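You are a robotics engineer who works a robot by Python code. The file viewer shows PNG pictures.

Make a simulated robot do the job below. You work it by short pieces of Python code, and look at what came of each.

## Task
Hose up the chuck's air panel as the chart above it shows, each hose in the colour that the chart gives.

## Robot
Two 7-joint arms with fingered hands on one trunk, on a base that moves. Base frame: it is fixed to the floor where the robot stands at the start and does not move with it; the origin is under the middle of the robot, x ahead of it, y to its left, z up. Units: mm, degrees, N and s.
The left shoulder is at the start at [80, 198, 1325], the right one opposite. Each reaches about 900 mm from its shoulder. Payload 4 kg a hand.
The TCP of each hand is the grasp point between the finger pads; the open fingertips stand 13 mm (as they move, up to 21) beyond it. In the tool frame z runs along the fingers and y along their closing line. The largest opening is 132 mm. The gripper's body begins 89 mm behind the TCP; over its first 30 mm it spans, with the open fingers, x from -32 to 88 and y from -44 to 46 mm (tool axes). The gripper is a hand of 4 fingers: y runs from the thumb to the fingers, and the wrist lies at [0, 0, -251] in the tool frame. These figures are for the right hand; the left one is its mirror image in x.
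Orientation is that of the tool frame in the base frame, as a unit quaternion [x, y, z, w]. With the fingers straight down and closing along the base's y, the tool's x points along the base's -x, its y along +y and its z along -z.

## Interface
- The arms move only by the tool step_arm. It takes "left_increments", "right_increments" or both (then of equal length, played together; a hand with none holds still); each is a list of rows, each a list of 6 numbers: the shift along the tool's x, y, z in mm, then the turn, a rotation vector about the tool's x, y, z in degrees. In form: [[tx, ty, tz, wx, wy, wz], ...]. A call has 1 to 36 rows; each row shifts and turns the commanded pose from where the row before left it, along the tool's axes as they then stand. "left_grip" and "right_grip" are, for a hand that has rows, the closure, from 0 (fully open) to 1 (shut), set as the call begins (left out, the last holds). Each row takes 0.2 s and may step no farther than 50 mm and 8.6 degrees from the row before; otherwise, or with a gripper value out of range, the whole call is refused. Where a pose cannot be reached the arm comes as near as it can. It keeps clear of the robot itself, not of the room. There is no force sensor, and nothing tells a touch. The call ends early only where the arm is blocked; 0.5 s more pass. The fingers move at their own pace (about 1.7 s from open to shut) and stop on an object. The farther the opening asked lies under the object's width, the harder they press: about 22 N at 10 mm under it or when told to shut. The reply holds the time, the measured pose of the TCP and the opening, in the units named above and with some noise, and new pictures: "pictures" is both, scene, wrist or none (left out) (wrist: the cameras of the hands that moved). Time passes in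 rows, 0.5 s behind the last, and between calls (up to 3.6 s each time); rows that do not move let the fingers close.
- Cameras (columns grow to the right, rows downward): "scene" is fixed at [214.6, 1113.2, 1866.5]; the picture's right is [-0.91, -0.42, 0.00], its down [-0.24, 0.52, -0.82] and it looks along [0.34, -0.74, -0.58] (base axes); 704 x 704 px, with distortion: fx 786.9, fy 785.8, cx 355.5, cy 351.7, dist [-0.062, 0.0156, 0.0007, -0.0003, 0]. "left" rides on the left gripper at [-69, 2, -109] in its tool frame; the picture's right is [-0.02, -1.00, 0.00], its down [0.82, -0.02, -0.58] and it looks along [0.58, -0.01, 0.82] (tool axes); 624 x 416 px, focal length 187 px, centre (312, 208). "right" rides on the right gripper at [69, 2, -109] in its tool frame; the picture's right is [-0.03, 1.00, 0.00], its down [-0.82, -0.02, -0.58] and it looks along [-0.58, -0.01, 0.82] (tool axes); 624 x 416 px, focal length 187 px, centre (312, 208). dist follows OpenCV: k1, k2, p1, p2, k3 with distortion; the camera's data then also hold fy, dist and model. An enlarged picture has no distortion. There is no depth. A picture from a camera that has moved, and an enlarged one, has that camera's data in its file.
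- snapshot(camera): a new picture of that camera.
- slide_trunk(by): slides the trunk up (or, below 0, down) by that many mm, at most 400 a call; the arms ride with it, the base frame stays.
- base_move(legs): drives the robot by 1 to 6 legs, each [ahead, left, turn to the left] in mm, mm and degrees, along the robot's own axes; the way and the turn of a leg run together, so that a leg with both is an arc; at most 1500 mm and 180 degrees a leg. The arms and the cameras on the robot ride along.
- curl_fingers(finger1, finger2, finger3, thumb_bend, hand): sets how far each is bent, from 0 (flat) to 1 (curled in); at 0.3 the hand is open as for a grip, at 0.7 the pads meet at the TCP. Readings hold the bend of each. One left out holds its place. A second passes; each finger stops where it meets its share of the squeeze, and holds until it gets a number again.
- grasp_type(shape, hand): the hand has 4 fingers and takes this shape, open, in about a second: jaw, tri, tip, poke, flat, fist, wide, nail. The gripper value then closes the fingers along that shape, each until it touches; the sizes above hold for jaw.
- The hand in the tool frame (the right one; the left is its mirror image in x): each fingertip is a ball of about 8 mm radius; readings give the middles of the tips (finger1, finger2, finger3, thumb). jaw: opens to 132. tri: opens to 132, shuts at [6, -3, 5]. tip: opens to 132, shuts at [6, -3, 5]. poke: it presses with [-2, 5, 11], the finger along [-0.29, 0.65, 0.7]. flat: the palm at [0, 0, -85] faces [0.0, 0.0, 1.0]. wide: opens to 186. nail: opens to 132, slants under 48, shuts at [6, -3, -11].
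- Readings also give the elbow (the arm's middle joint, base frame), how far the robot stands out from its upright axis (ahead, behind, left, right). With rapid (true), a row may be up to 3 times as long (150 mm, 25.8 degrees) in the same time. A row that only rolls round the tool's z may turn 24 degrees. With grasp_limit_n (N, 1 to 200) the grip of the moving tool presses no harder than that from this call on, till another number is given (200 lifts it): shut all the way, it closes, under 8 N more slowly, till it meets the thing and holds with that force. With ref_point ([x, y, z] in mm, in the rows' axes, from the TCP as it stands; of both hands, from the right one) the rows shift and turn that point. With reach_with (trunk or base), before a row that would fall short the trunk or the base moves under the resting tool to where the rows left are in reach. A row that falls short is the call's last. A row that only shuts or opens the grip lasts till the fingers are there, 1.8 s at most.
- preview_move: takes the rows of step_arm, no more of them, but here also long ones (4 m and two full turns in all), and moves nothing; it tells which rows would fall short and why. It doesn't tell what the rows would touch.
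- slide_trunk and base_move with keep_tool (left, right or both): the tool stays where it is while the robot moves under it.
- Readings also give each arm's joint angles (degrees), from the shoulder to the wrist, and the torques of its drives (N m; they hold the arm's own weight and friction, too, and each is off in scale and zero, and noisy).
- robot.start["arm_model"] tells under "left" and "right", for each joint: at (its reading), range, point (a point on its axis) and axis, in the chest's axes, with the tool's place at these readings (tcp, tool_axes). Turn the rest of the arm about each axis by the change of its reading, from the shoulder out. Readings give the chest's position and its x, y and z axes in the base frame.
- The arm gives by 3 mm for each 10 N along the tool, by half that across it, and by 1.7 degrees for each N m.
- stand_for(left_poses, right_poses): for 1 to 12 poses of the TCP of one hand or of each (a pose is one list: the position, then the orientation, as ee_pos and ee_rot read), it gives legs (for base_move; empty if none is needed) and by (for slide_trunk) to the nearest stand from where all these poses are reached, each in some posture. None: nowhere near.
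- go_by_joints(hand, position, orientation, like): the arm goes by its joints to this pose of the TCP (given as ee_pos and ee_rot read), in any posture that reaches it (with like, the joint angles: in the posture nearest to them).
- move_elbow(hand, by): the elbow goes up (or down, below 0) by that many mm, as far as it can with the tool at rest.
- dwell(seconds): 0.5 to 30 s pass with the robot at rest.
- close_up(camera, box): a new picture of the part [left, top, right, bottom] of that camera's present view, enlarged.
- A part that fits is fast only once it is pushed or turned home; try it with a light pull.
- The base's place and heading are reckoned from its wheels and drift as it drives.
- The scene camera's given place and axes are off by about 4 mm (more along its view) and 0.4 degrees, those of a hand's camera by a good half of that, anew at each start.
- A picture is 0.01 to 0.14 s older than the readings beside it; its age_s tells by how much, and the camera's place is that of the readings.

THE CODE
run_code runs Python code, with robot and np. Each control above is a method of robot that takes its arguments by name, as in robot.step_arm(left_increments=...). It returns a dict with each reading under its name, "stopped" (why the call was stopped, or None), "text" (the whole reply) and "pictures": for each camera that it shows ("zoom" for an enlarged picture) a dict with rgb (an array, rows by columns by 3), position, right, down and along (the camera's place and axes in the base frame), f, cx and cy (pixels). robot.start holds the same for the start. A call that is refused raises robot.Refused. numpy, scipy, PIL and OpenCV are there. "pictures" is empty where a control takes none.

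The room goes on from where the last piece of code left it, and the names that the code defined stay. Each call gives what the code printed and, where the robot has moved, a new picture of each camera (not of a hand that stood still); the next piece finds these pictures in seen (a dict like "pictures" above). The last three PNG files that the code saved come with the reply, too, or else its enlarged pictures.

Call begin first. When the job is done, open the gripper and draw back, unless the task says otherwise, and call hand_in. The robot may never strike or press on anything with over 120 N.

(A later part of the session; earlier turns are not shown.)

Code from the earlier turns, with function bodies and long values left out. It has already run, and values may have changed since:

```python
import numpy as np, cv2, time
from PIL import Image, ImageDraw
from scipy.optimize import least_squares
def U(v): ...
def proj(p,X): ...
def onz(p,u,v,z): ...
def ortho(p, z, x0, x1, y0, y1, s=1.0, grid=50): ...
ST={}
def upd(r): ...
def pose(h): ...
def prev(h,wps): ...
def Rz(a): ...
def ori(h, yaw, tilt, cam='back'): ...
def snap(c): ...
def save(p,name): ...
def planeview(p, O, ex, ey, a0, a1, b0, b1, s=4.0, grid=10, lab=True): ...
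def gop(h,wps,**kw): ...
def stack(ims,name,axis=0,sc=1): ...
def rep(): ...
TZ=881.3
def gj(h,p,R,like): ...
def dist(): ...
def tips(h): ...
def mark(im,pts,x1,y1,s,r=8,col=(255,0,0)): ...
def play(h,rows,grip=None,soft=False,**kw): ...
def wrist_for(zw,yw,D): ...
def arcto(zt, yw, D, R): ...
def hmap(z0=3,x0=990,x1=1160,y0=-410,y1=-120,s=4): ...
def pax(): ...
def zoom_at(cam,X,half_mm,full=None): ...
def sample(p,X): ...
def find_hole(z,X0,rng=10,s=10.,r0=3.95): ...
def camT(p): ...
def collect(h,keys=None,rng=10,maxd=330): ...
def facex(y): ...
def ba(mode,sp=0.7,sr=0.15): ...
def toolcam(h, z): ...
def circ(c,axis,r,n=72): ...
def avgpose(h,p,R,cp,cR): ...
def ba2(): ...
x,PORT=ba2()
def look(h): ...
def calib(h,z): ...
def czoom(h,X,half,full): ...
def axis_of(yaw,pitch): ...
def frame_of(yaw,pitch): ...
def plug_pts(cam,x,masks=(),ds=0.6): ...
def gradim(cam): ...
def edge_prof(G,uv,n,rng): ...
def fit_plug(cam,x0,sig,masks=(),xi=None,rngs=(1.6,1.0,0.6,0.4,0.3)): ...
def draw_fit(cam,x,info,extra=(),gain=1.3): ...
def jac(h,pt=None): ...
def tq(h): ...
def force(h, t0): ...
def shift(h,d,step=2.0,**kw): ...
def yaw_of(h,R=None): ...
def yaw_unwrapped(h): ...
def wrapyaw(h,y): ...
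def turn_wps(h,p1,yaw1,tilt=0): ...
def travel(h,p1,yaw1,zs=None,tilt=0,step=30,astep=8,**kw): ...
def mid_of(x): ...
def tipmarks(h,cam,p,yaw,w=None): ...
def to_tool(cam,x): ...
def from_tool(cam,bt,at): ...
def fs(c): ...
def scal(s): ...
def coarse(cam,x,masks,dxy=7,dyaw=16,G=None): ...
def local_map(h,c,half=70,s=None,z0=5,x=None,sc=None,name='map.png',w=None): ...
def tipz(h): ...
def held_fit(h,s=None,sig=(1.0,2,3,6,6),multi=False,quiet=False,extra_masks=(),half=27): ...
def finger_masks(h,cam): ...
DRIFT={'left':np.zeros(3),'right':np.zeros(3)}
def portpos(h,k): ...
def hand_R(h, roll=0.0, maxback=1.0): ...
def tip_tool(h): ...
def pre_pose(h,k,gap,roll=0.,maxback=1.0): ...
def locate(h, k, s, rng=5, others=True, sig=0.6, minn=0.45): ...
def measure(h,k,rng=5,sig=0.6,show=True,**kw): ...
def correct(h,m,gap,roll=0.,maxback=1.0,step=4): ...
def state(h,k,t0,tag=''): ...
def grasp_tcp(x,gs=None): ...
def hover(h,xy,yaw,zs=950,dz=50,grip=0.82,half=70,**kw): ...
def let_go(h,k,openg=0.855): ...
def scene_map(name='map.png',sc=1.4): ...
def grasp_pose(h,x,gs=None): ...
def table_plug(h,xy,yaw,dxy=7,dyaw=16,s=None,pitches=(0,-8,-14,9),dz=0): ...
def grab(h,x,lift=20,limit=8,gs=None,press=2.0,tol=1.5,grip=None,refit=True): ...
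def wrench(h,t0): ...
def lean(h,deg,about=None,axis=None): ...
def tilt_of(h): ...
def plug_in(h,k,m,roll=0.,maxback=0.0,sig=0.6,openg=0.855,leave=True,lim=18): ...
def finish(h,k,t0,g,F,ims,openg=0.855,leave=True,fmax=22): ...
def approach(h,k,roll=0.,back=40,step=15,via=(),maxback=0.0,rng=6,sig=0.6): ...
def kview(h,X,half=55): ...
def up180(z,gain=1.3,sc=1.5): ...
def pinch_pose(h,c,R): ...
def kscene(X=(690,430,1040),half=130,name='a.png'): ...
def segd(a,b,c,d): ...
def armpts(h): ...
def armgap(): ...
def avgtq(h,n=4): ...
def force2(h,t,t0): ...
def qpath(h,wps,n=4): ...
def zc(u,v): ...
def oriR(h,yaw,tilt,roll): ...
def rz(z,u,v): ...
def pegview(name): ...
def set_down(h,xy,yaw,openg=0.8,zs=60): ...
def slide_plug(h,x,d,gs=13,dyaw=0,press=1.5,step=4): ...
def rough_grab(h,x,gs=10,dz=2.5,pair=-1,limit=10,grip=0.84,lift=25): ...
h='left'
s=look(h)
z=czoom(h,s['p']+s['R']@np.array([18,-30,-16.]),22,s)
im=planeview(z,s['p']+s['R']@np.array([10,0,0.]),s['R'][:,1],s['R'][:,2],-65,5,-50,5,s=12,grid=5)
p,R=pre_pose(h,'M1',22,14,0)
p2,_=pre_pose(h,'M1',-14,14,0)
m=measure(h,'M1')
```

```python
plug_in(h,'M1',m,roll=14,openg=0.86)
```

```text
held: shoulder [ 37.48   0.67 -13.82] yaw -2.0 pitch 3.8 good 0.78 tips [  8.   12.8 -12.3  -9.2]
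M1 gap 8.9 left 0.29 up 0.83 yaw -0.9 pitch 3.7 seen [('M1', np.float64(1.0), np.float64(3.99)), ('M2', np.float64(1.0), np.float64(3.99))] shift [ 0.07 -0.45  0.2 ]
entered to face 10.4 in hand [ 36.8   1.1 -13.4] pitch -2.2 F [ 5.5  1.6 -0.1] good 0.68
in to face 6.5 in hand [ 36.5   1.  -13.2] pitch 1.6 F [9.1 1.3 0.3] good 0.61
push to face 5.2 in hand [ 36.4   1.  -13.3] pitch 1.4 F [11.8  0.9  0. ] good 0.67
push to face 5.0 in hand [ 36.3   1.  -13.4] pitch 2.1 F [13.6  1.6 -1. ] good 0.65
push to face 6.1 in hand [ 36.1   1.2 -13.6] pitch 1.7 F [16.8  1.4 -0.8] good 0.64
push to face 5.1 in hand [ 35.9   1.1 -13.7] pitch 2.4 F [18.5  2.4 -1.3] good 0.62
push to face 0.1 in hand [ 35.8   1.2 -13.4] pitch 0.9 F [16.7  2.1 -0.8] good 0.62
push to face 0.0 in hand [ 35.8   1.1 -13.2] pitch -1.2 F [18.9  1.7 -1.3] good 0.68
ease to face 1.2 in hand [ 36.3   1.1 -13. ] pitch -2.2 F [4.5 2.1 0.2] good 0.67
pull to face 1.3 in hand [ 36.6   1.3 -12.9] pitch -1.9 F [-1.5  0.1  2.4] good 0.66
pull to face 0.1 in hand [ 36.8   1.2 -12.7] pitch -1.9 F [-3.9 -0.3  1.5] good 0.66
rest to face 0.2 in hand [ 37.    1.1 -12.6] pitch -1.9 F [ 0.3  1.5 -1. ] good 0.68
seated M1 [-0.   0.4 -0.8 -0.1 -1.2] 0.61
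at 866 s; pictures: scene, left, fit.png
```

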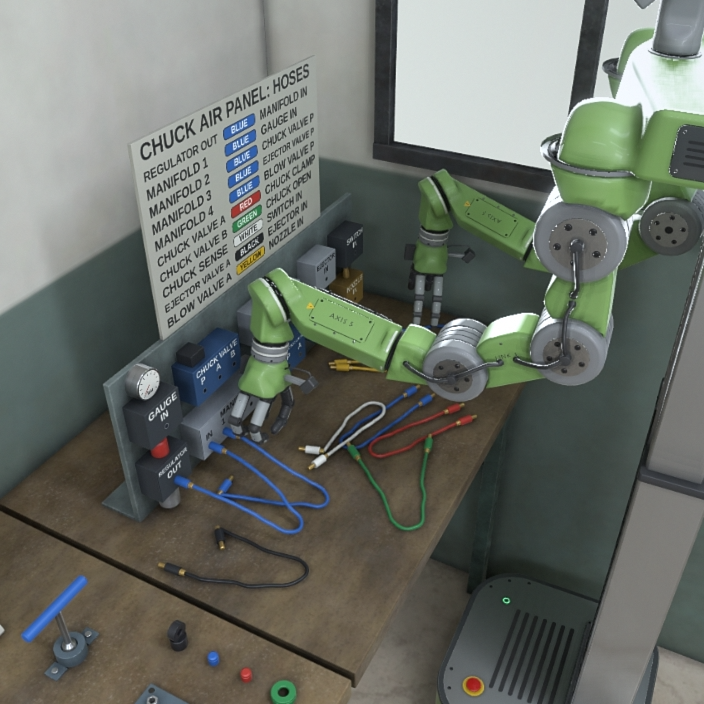

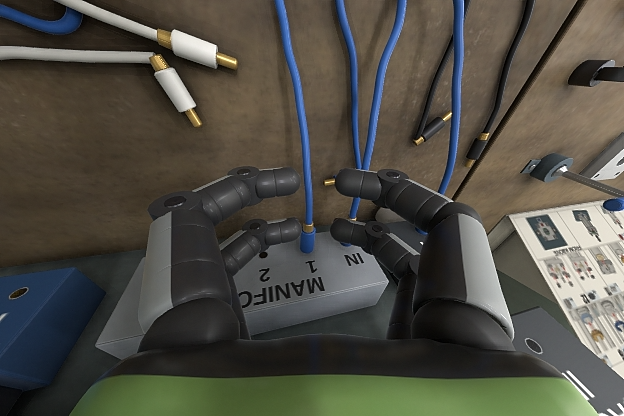

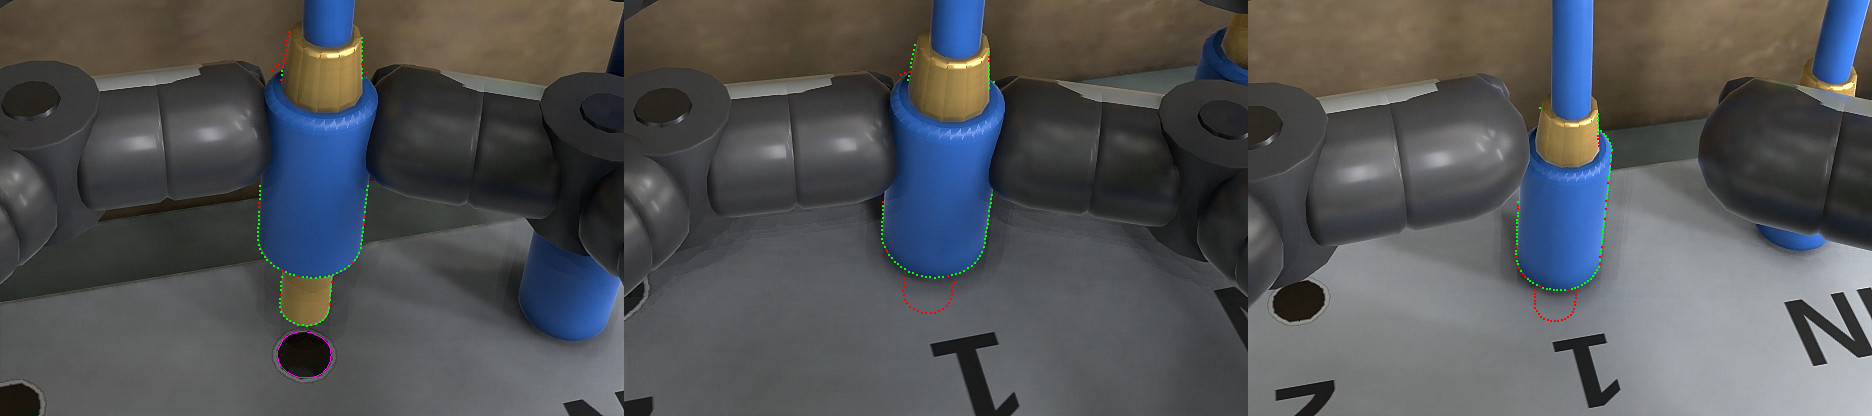

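```python
gop(h,[(np.array([770,215,1010.]),ori(h,10,0))],step=15,astep=5,grip=0.82)
x,info=hover(h,(741,184),15,zs=950)
x2,info2,z2=table_plug(h,(720,200),75); print(x2,info2['good'])
```

```text
left at [ 769.4  213.8 1010.7] err [-0.6 -1.2  0.7] [ 0.24 -0.09 -0.02] w 22.2 q [4.6, -10.8, 69.7, 48.2, 51.1, -136.2, -32.8]
plug [753.34 180.08 887.11  15.29   0.04] good 0.72
[721.03 211.66 888.07  74.05   3.37] 0.84
at 868 s; pictures: scene, left, map.png
```

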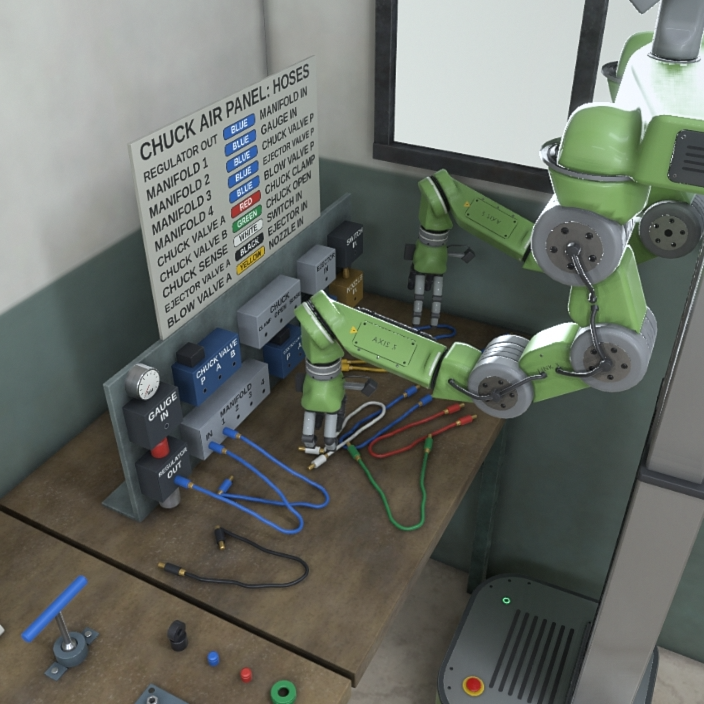

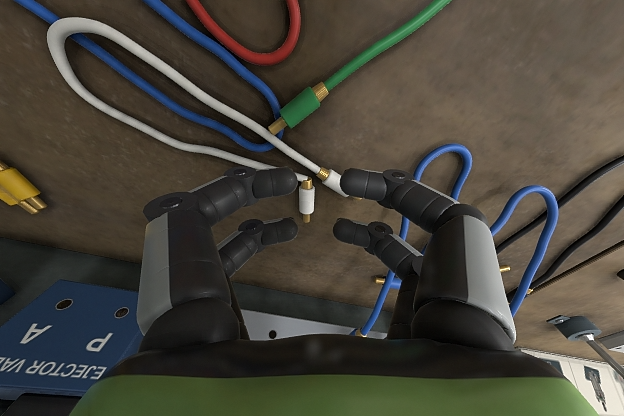

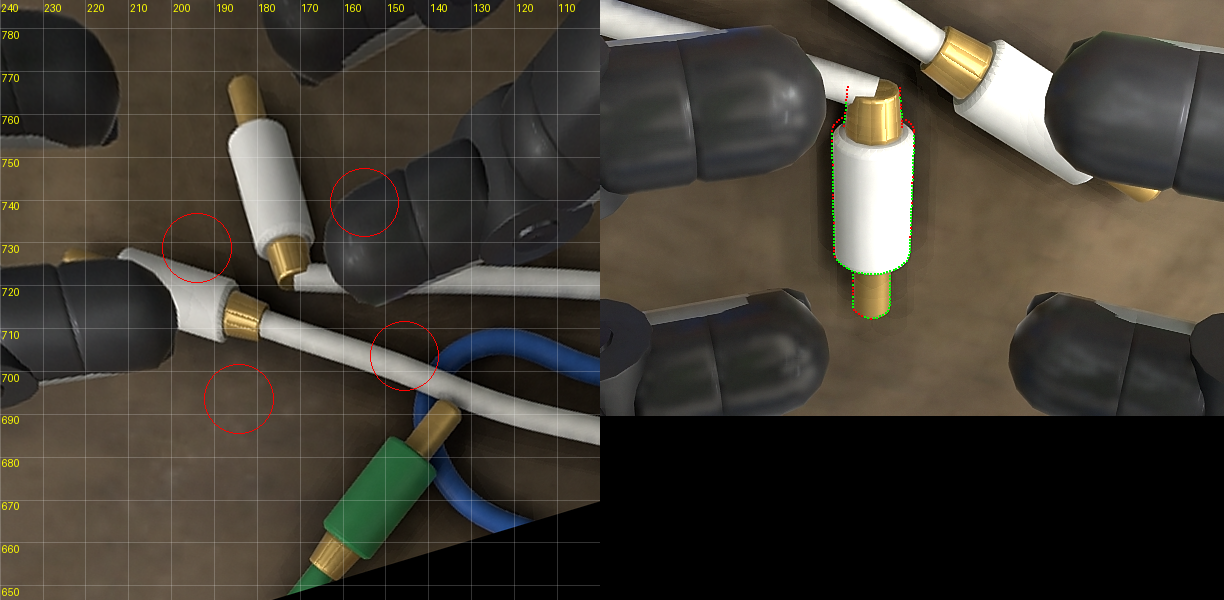

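```python
rough_grab(h,x,gs=8,dz=1.5,limit=10)
```

```text
down [0.06 0.69 0.55] [-0.3 -0.4  0.3]
[[-18.6, 11.9, -11.9], [18.5, 6.4, -11.3], [17.8, -5.1, -11.1], [-18.9, -11.8, -10.8]]
at 875 s; pictures: scene, left, fit.png
```

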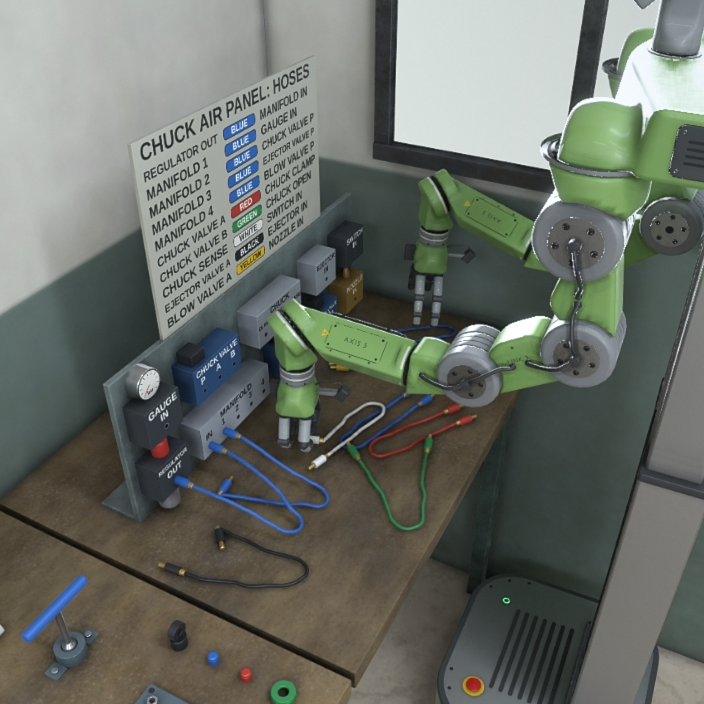

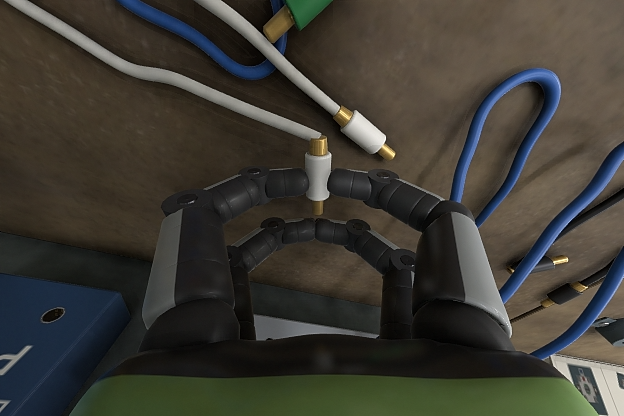

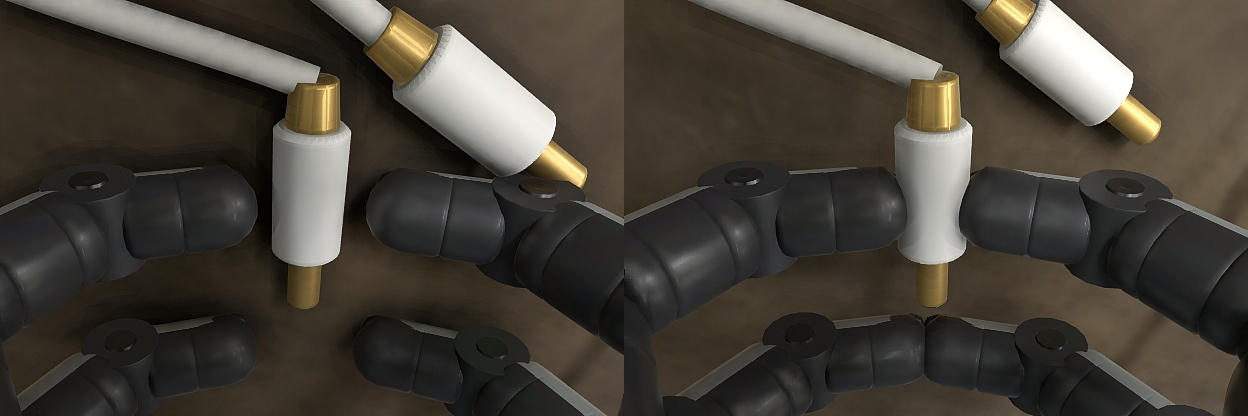

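```python
w=[(np.array([775,165,1000.]),ori('left',12,5)),(np.array([775,140,1110.]),ori('left',0,20)),(np.array([775,130,1230.]),ori('left',-15,38)),(np.array([775,170,1335.]),ori('left',-25,46))]
gop('left',w,step=10,astep=5); upd(robot.dwell(seconds=2.0)); print(ST['left_fingertips'], ST['robot x, y, heading'])
kscene((720,170,1050),half=130)
```

```text
left at [ 775.8  171.5 1336.5] err [0.8 1.5 1.5] [-0.05  0.29 -0.16] w 3.1 q [13.7, -16.5, 93.7, 77.8, 90.0, -149.2, -45.2]
[[-18.6, 11.9, -11.9], [18.5, 6.4, -11.3], [17.8, -5.1, -11.1], [-18.9, -11.8, -10.8]] [250.6, -15.3, -0.6]
at 888 s; pictures: scene, left, a.png
```

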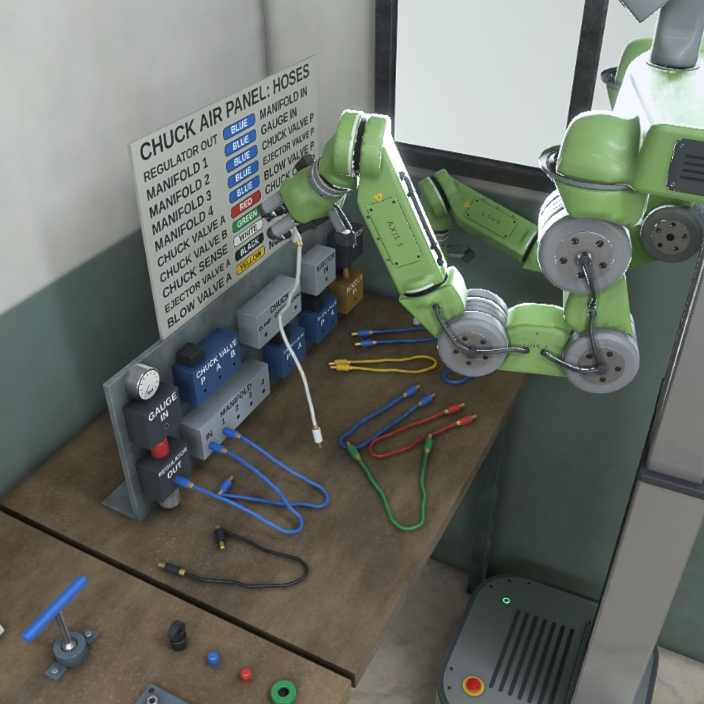

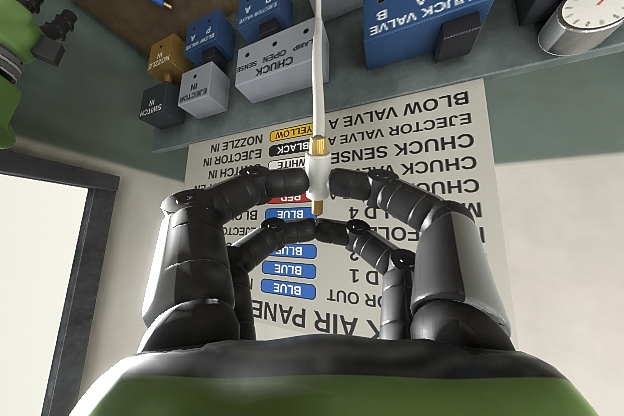

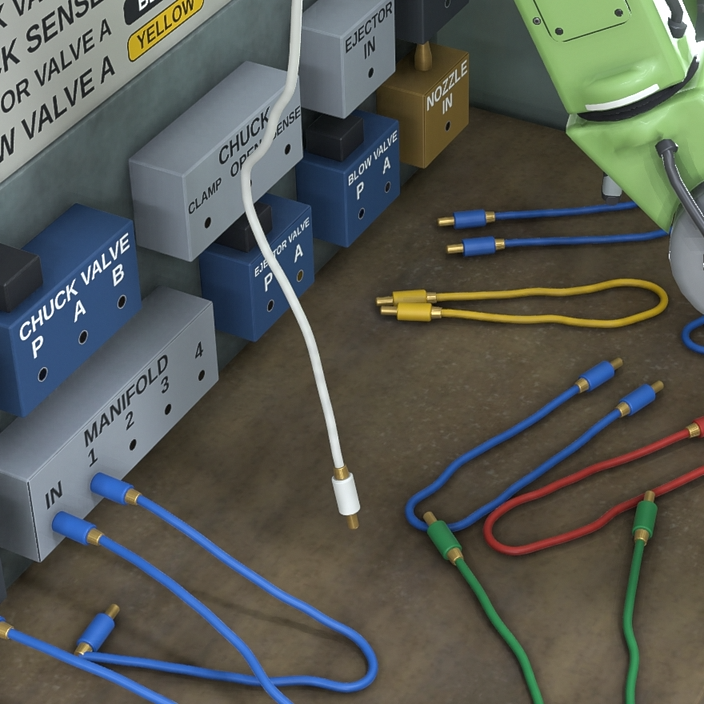

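```python
B0=np.array(ST['robot x, y, heading'])
r=upd(robot.base_move(legs=[[-170,0,0]])); print(r['stopped'],ST['robot x, y, heading'],pose('left')[0],pose('right')[0])
upd(robot.dwell(seconds=2.0))
w=[(np.array([605,300,1335.]),ori('left',-15,46)),(np.array([600,400,1325.]),ori('left',-10,46))]
print(qpath('left',w,1)); gop('left',w,step=8,astep=4); upd(robot.dwell(seconds=3.0))
kscene((560,430,1000),half=130)
```

```text
None [76.9, -11.6, -0.5] [ 601.5  173.4 1336.2] [ 513.5 -233.9  986.6]
[[  31.57  -10.32   90.58   72.42   94.48 -148.21  -50.6     0.  ]
 [  43.96   -1.07   83.27   66.3    96.53 -145.49  -58.61    0.  ]]
left at [ 599.9  398.5 1324.3] err [-0.1 -1.5 -0.7] [-0.09 -0.33 -0.12] w 3.4 q [44.2, -2.5, 84.0, 66.9, 96.4, -144.8, -59.3]
at 903 s; pictures: scene, right, left, a.png
```

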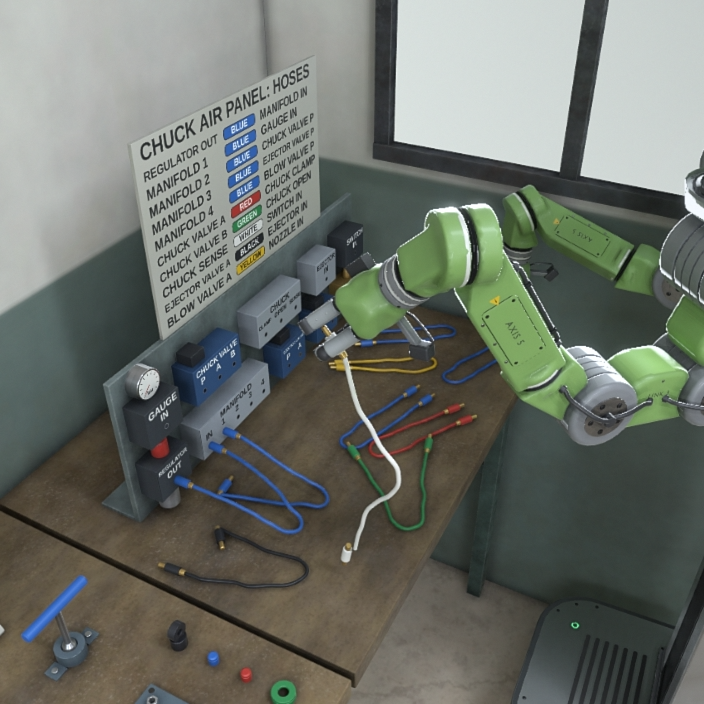

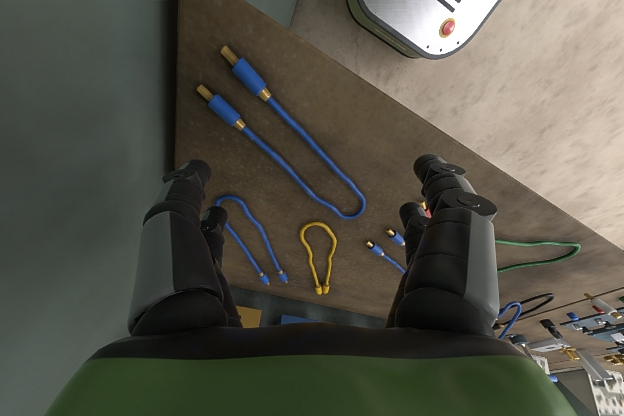

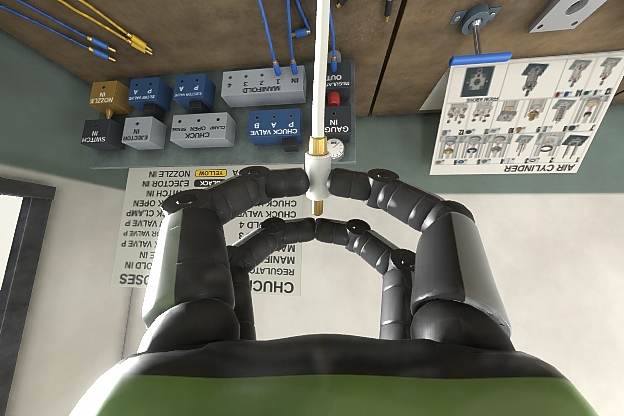

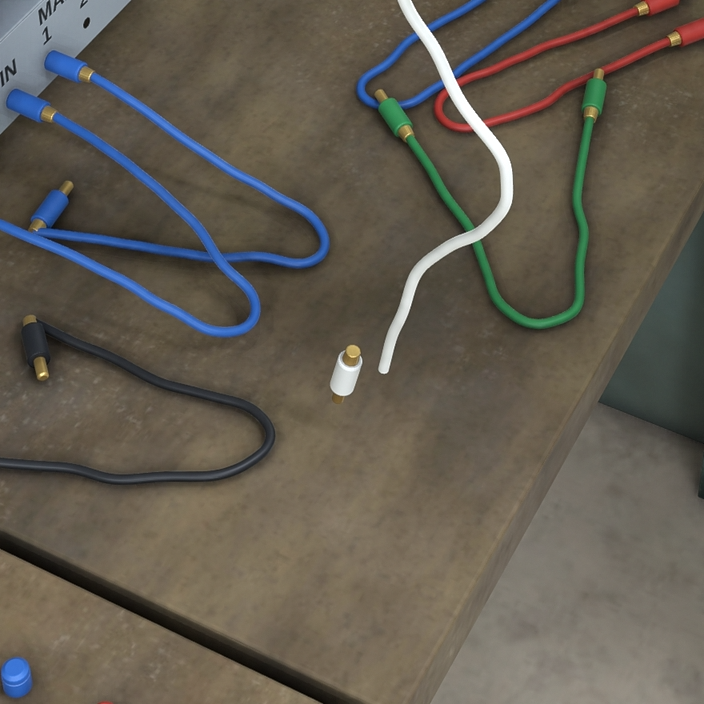

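```python
ims=[]
for i in range(8):
    s=snap('scene'); ims.append(Image.fromarray(s['rgb'][330:630,270:470]))
    upd(robot.dwell(seconds=0.5))
stack(ims,'a.png',1)
```

```text
at 912 s; pictures: scene, a.png
```

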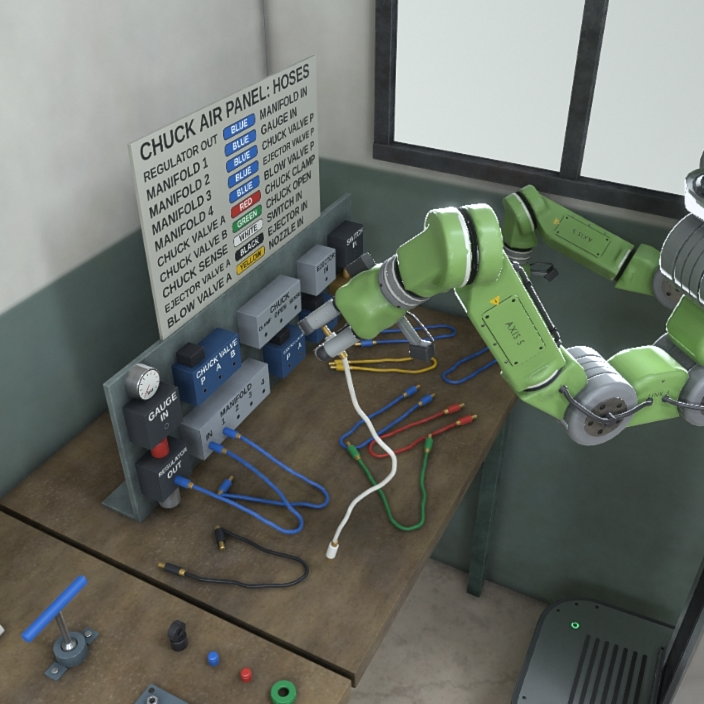

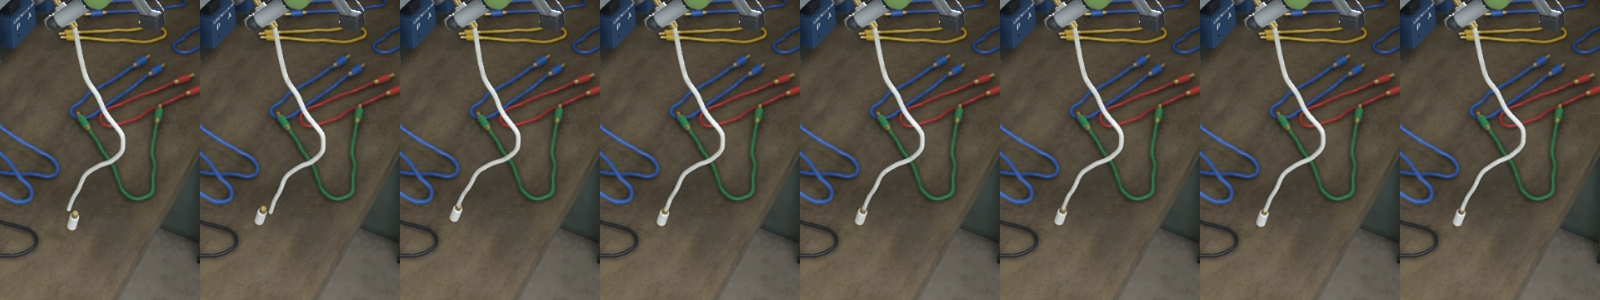

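```python
s=scal(snap('scene')); print(onz(s,332,549,TZ+25))
w=[(np.array([585,440,1230.]),ori('left',5,34)),(np.array([560,490,1120.]),ori('left',35,15)),(np.array([540,520,1020.]),ori('left',65,3))]
print(qpath('left',w,1)); gop('left',w,step=8,astep=4); upd(robot.dwell(seconds=1.0))
kscene((560,400,920),half=130)
```

```text
[600.77 385.69 906.3 ]
[[  40.95   -5.87   75.78   71.26   77.57 -144.38  -55.58    0.  ]
 [  38.2    -0.26   67.03   59.13   57.71 -144.    -35.24    0.  ]
 [  41.34    8.9    54.64   45.46   49.07 -134.97  -15.75    0.01]]
left at [ 536.2  520.9 1019.6] err [-3.8  0.9 -0.4] [-0.22  0.55 -0.15] w 3.4 q [41.8, 7.2, 57.7, 42.1, 47.0, -132.2, -18.3]
at 923 s; pictures: scene, left, a.png
```

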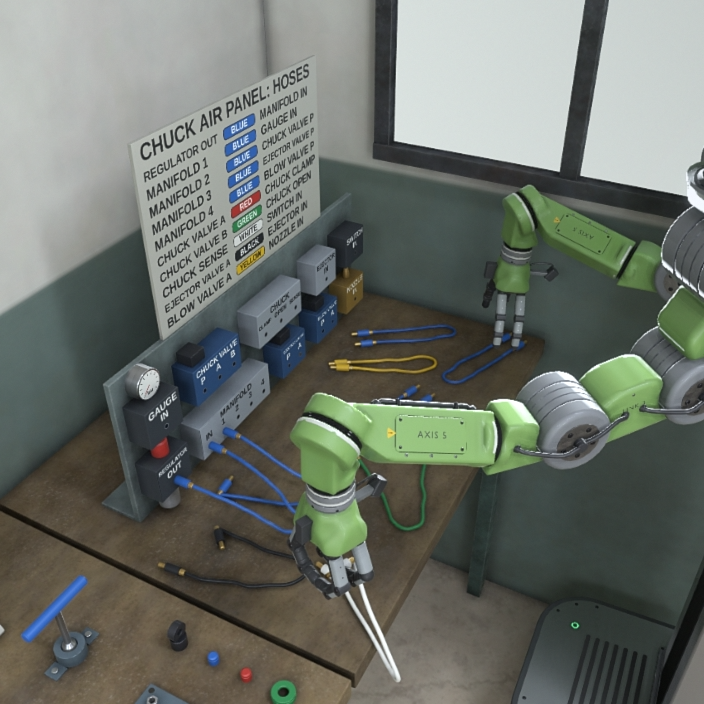

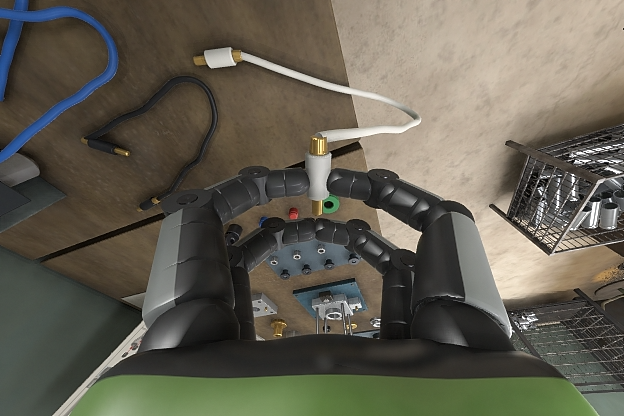

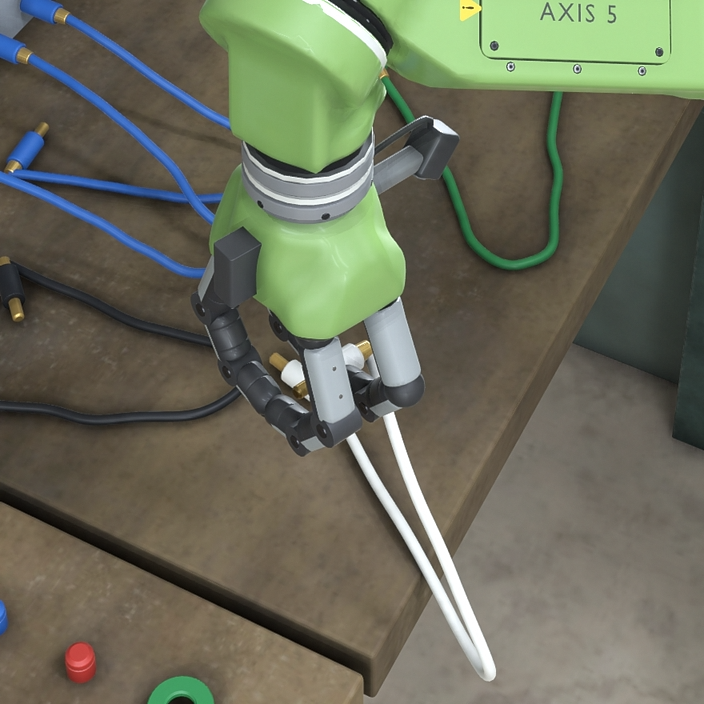

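```python
w=[(np.array([600,530,1010.]),ori('left',65,3)),(np.array([665,500,1005.]),ori('left',70,2)),(np.array([690,450,1005.]),ori('left',80,2))]
print(qpath('left',w,1)); gop('left',w,step=8,astep=4); upd(robot.dwell(seconds=1.0))
kscene((560,400,920),half=130)
```

```text
[[  38.24   24.53   42.79   33.85   40.67 -122.    -20.79    0.01]
 [  32.15   40.37   28.99   25.16   36.18 -113.67  -14.19    0.01]
 [  26.58   39.72   31.09   23.13   35.66 -113.4     1.23    0.  ]]
left at [ 693.9  449.9 1006.2] err [ 3.9 -0.1  1.2] [ 0.01 -0.24  0.34] w 3.2 q [26.4, 39.9, 31.9, 20.7, 34.3, -110.8, 0.5]
at 930 s; pictures: scene, left, a.png
```

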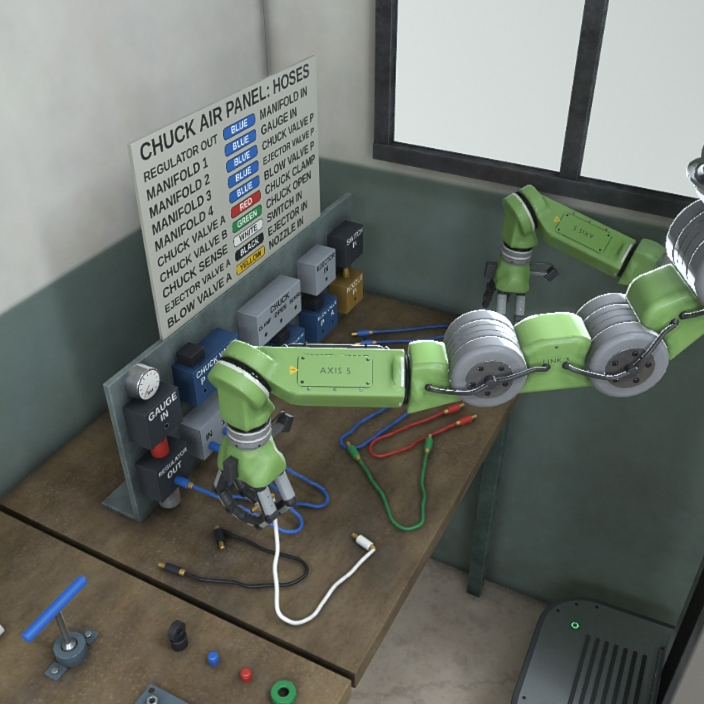

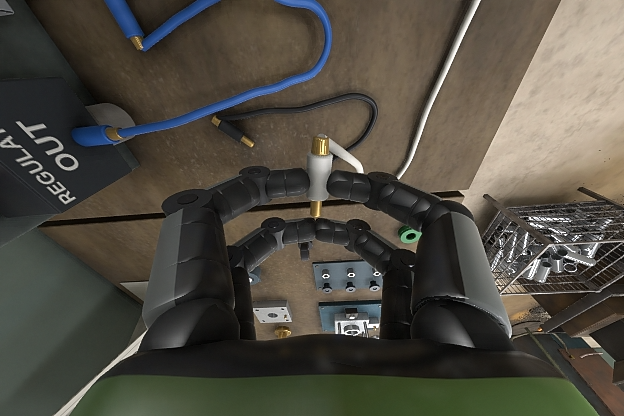

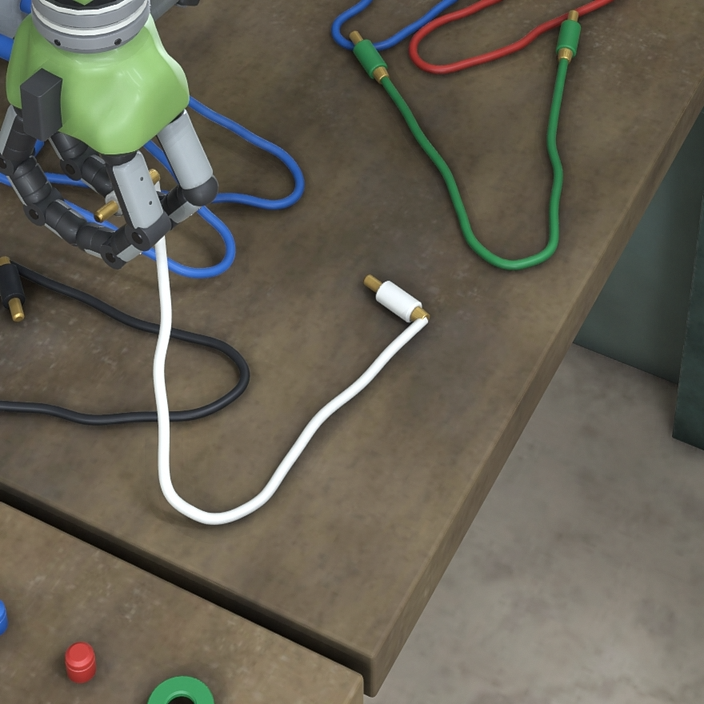

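```python
w=[(np.array([640,380,990.]),ori('left',10,0)),(np.array([595,330,950.]),ori('left',-60,0)),(np.array([590,315,915.]),ori('left',-75,0))]
print(qpath('left',w,1)); gop('left',w,step=8,astep=5); upd(robot.dwell(seconds=0.5))
kscene((560,400,920),half=130)
```

```text
[[  22.69   16.5    42.5    43.67   46.14 -128.65  -55.93    0.01]
 [  18.99    4.51   37.34   63.01   48.6  -132.41 -119.77    0.01]
 [  17.37    4.37   31.58   64.94   44.31 -125.73 -137.44    0.  ]]
left at [588.7 314.4 915. ] err [-1.3 -0.6  0. ] [ 0.41 -0.03  0.11] w 3.2 q [17.3, 1.5, 38.1, 60.6, 43.2, -124.5, -138.2]
at 938 s; pictures: scene, left, a.png
```

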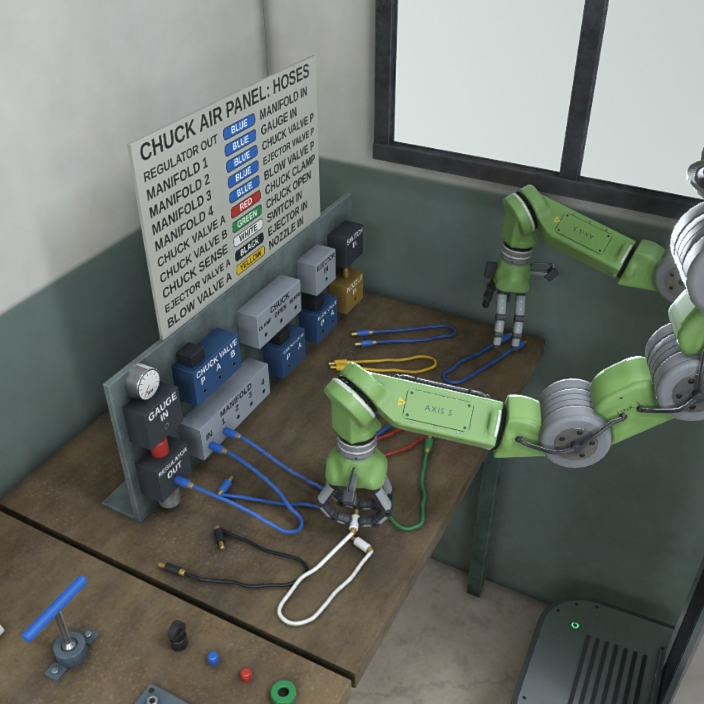

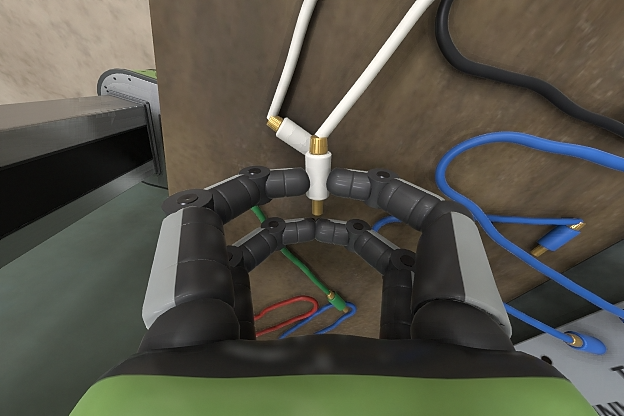

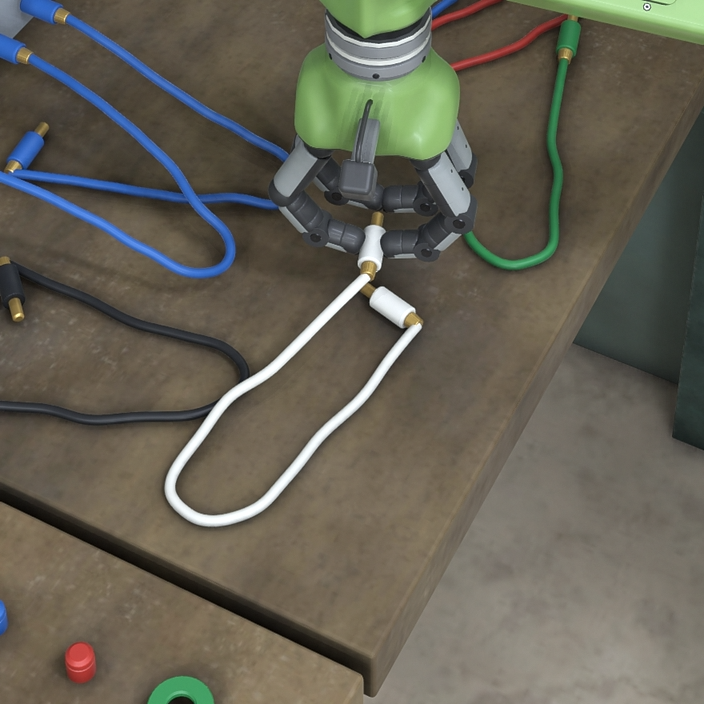

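```python
gop('left',[(np.array([612,300,912.]),ori('left',-85,0)),(np.array([612,300,892.]),ori('left',-85,0))],step=6,astep=5)
play('left',[[0]*6]*4,grip=0.82); shift('left',[0,0,40],step=8)
gop('left',[(np.array([600,300,1020.]),ori('left',-10,0))],step=20,astep=8)
s=scal(snap('scene')); im=ortho(s,TZ+6,460,880,150,560,2.2,20); im.save('map.png')
```

```text
left at [614.2 301.7 891.6] err [ 2.2  1.7 -0.4] [-0.15 -0.17 -0.13] w 3.2 q [15.1, 8.0, 31.3, 55.3, 38.9, -115.9, -151.0]
left at [ 600.7  298.6 1021.5] err [ 0.7 -1.4  1.5] [-0.33  0.14 -0.1 ] w 23.9 q [15.2, -4.8, 67.0, 45.4, 52.5, -137.6, -62.4]
at 946 s; pictures: scene, left, map.png
```

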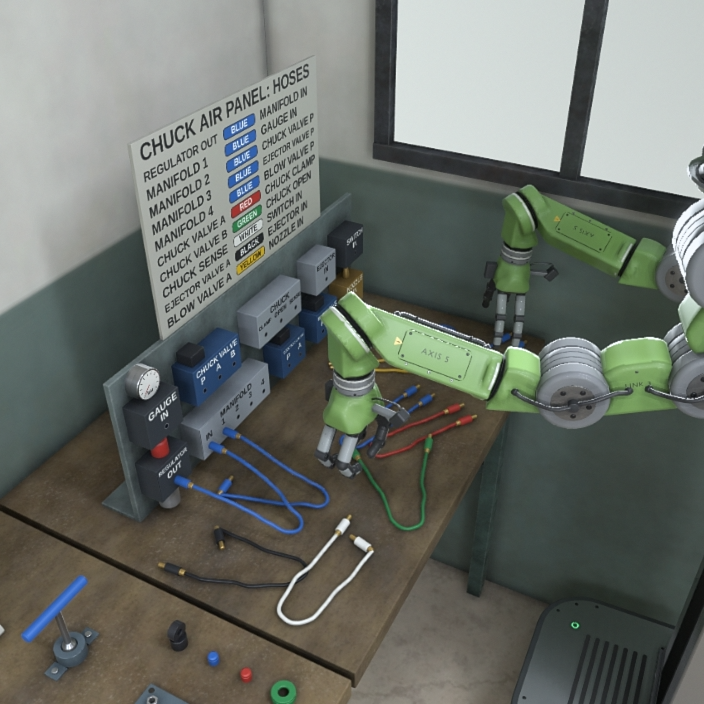

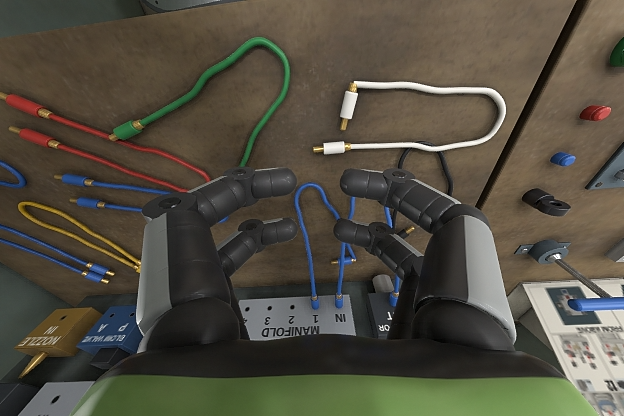

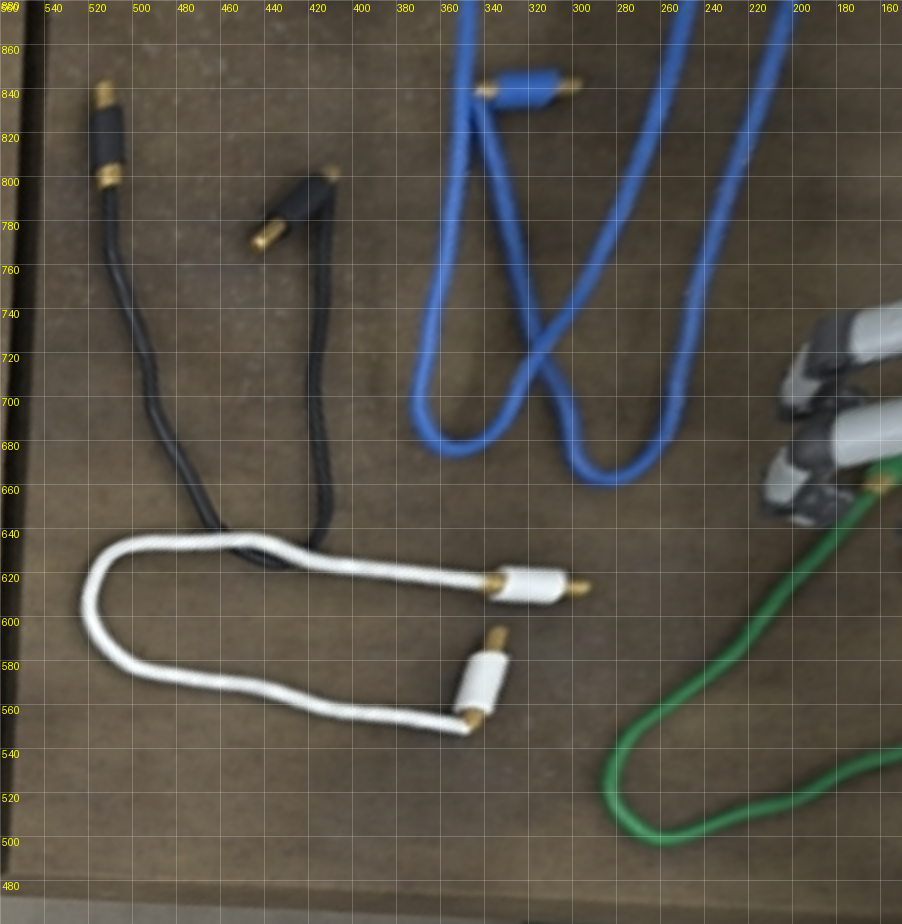

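```python
b=np.array(ST['robot x, y, heading']); d=Rz(-b[2])@np.r_[B0[:2]-b[:2],0]
r=upd(robot.base_move(legs=[[float(d[0]),float(d[1]),0.]])); print(r['stopped'],ST['robot x, y, heading'],pose('left')[0],pose('right')[0])
def reloc(h,keys,views,rng=6):
    obs=[]
    for P,R in views:
        gop(h,[(np.array(P,float),R)],step=20,astep=6,verbose=False); s=look(h)
        for k in keys:
            X=portpos(h,k); c=proj(s,X)
            if not(15<c[0]<609 and 10<c[1]<315): continue
            z=czoom(h,X,18,s); f=find_hole(z,X,rng)
            if f and f['n']>0.8 and f['rms']<0.18 and abs(f['r']-3.95)<0.3 and f['score']>0.2: obs.append((k,s['position'],U(f['X']-s['position'])))
    fn=lambda t: np.concatenate([np.cross(PORT[k]+t-o,v) for k,o,v in obs])
    so=least_squares(fn,DRIFT[h],loss='soft_l1',f_scale=0.3); print(h,len(obs),'drift',so.x,'rms',np.sqrt((so.fun**2).mean()*3)); return so.x
t=reloc('left',['M2','M3','M4','CVP','CVA','CVB'],[((775,230,1000),ori('left',-3,12)),((785,200,1060),ori('left',15,15)),((780,170,985),ori('left',5,5))])
```

```text
None [252.1, -17.1, -0.7] [ 778.8  291.3 1019.5] [ 691.4 -240.8  983.3]
left 7 drift [ 1.15 -2.1   0.13] rms 0.4038130259414231
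at 953 s; pictures: scene, right, left, 1560_zoom.png, 1561_zoom.png, 1562_zoom.png
```

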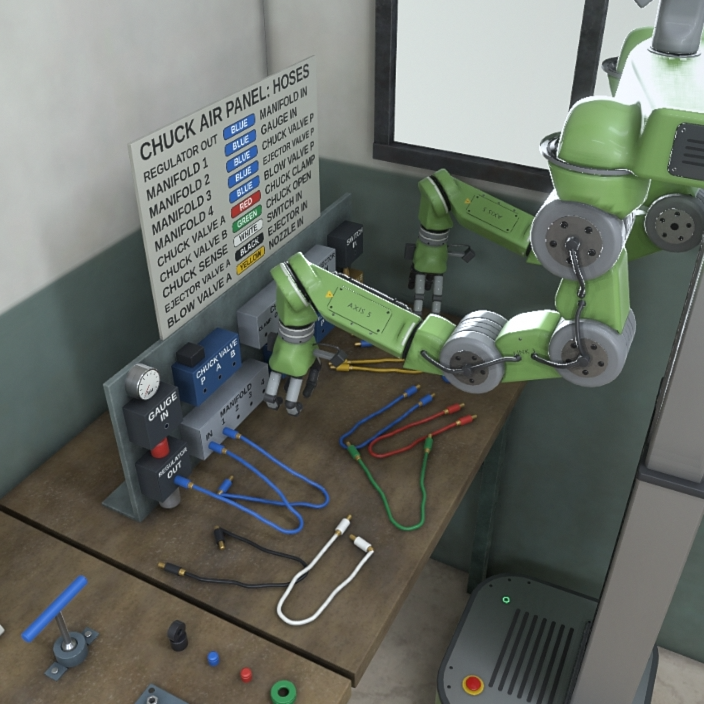

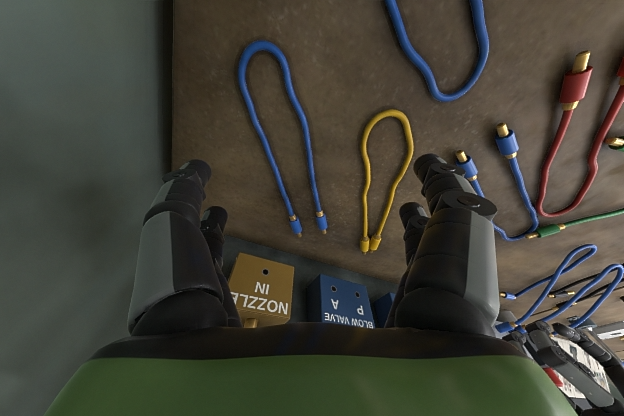

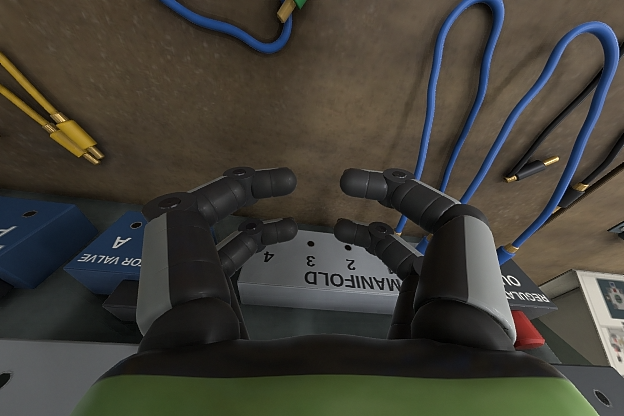

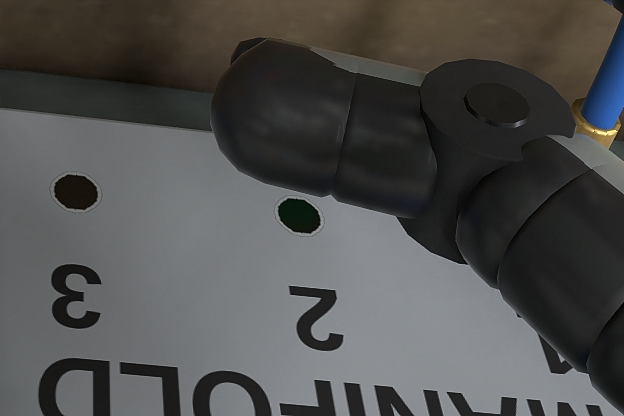

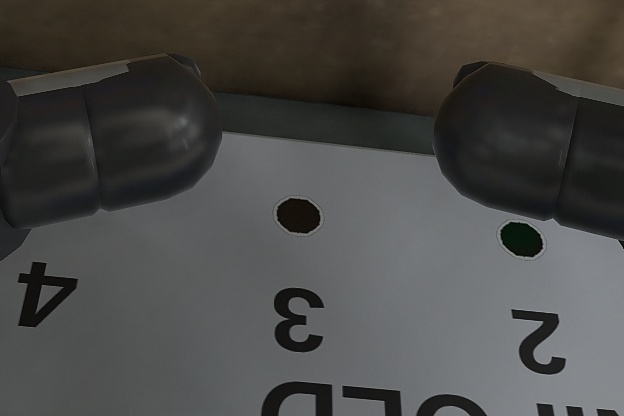

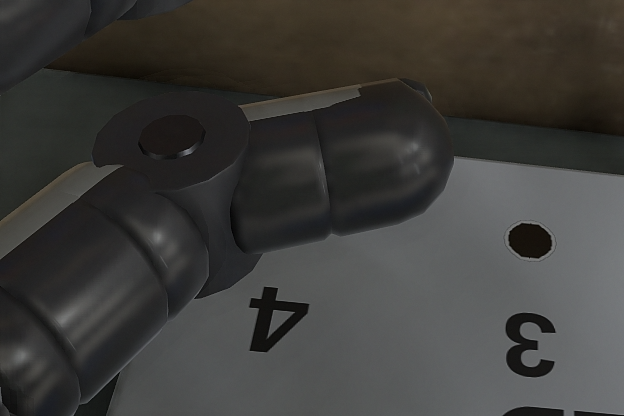

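```python
DRIFT['left']=t.copy(); DRIFT['right']=t*np.array([1,1,0])
Rq=oriR('left',0,-8,-12); tip3=np.array([18,-74,5.])
pg=np.array([685,287,TZ+9.5]); p=pg-Rq@tip3; print(p)
arc=[(np.r_[836+158*np.cos(np.radians(a_)),263+158*np.sin(np.radians(a_)),TZ+9.5]-Rq@tip3,Rq) for a_ in (190,210,230,250)]
print(qpath('left',[(p+[0,0,70],Rq),(p,Rq)]+arc,1))
gop('left',[(p+[0,0,75],Rq)],step=15,astep=5,grip=0.0); play('left',[[0]*6]*4)
upd(robot.curl_fingers(thumb_bend=0.95,hand='left')); upd(robot.dwell(seconds=1.5)); print(ST['left_fingertips'])
l=look('left'); z1=czoom('left',np.array([690,290,900.]),60,l); s=scal(snap('scene'))
save(z1,'a.png'); kscene((700,290,900),half=60,name='b.png')
```

```text
[667.87 216.17 913.48]
[[  14.21  -30.64   83.41   46.62   65.58 -141.75  -46.37    0.01]
 [  14.21  -25.33   69.3    48.     55.96 -128.47  -56.97    0.  ]
 [   6.48  -29.07   71.12   49.88   55.76 -126.05  -50.73    0.  ]
 [  -1.54  -24.42   69.6    46.45   55.02 -122.97  -44.7     0.  ]
 [  -7.08  -13.32   64.28   39.83   53.81 -119.81  -41.27    0.  ]
 [  -9.59    2.38   54.36   31.92   51.81 -115.83  -41.51    0.01]]
left at [667.3 216.5 987.7] err [-0.57  0.33 -0.78] [ 0.02 -0.05 -0.08] w 131.4 q [14.3, -31.1, 83.7, 48.0, 67.0, -143.6, -45.0]
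[[-18.3, 74.2, 4.7], [17.9, 74.2, 4.8], [18.0, -74.8, 5.3], [-18.6, 19.8, -18.4]]
at 958 s; pictures: scene, left, a.png, b.png
```

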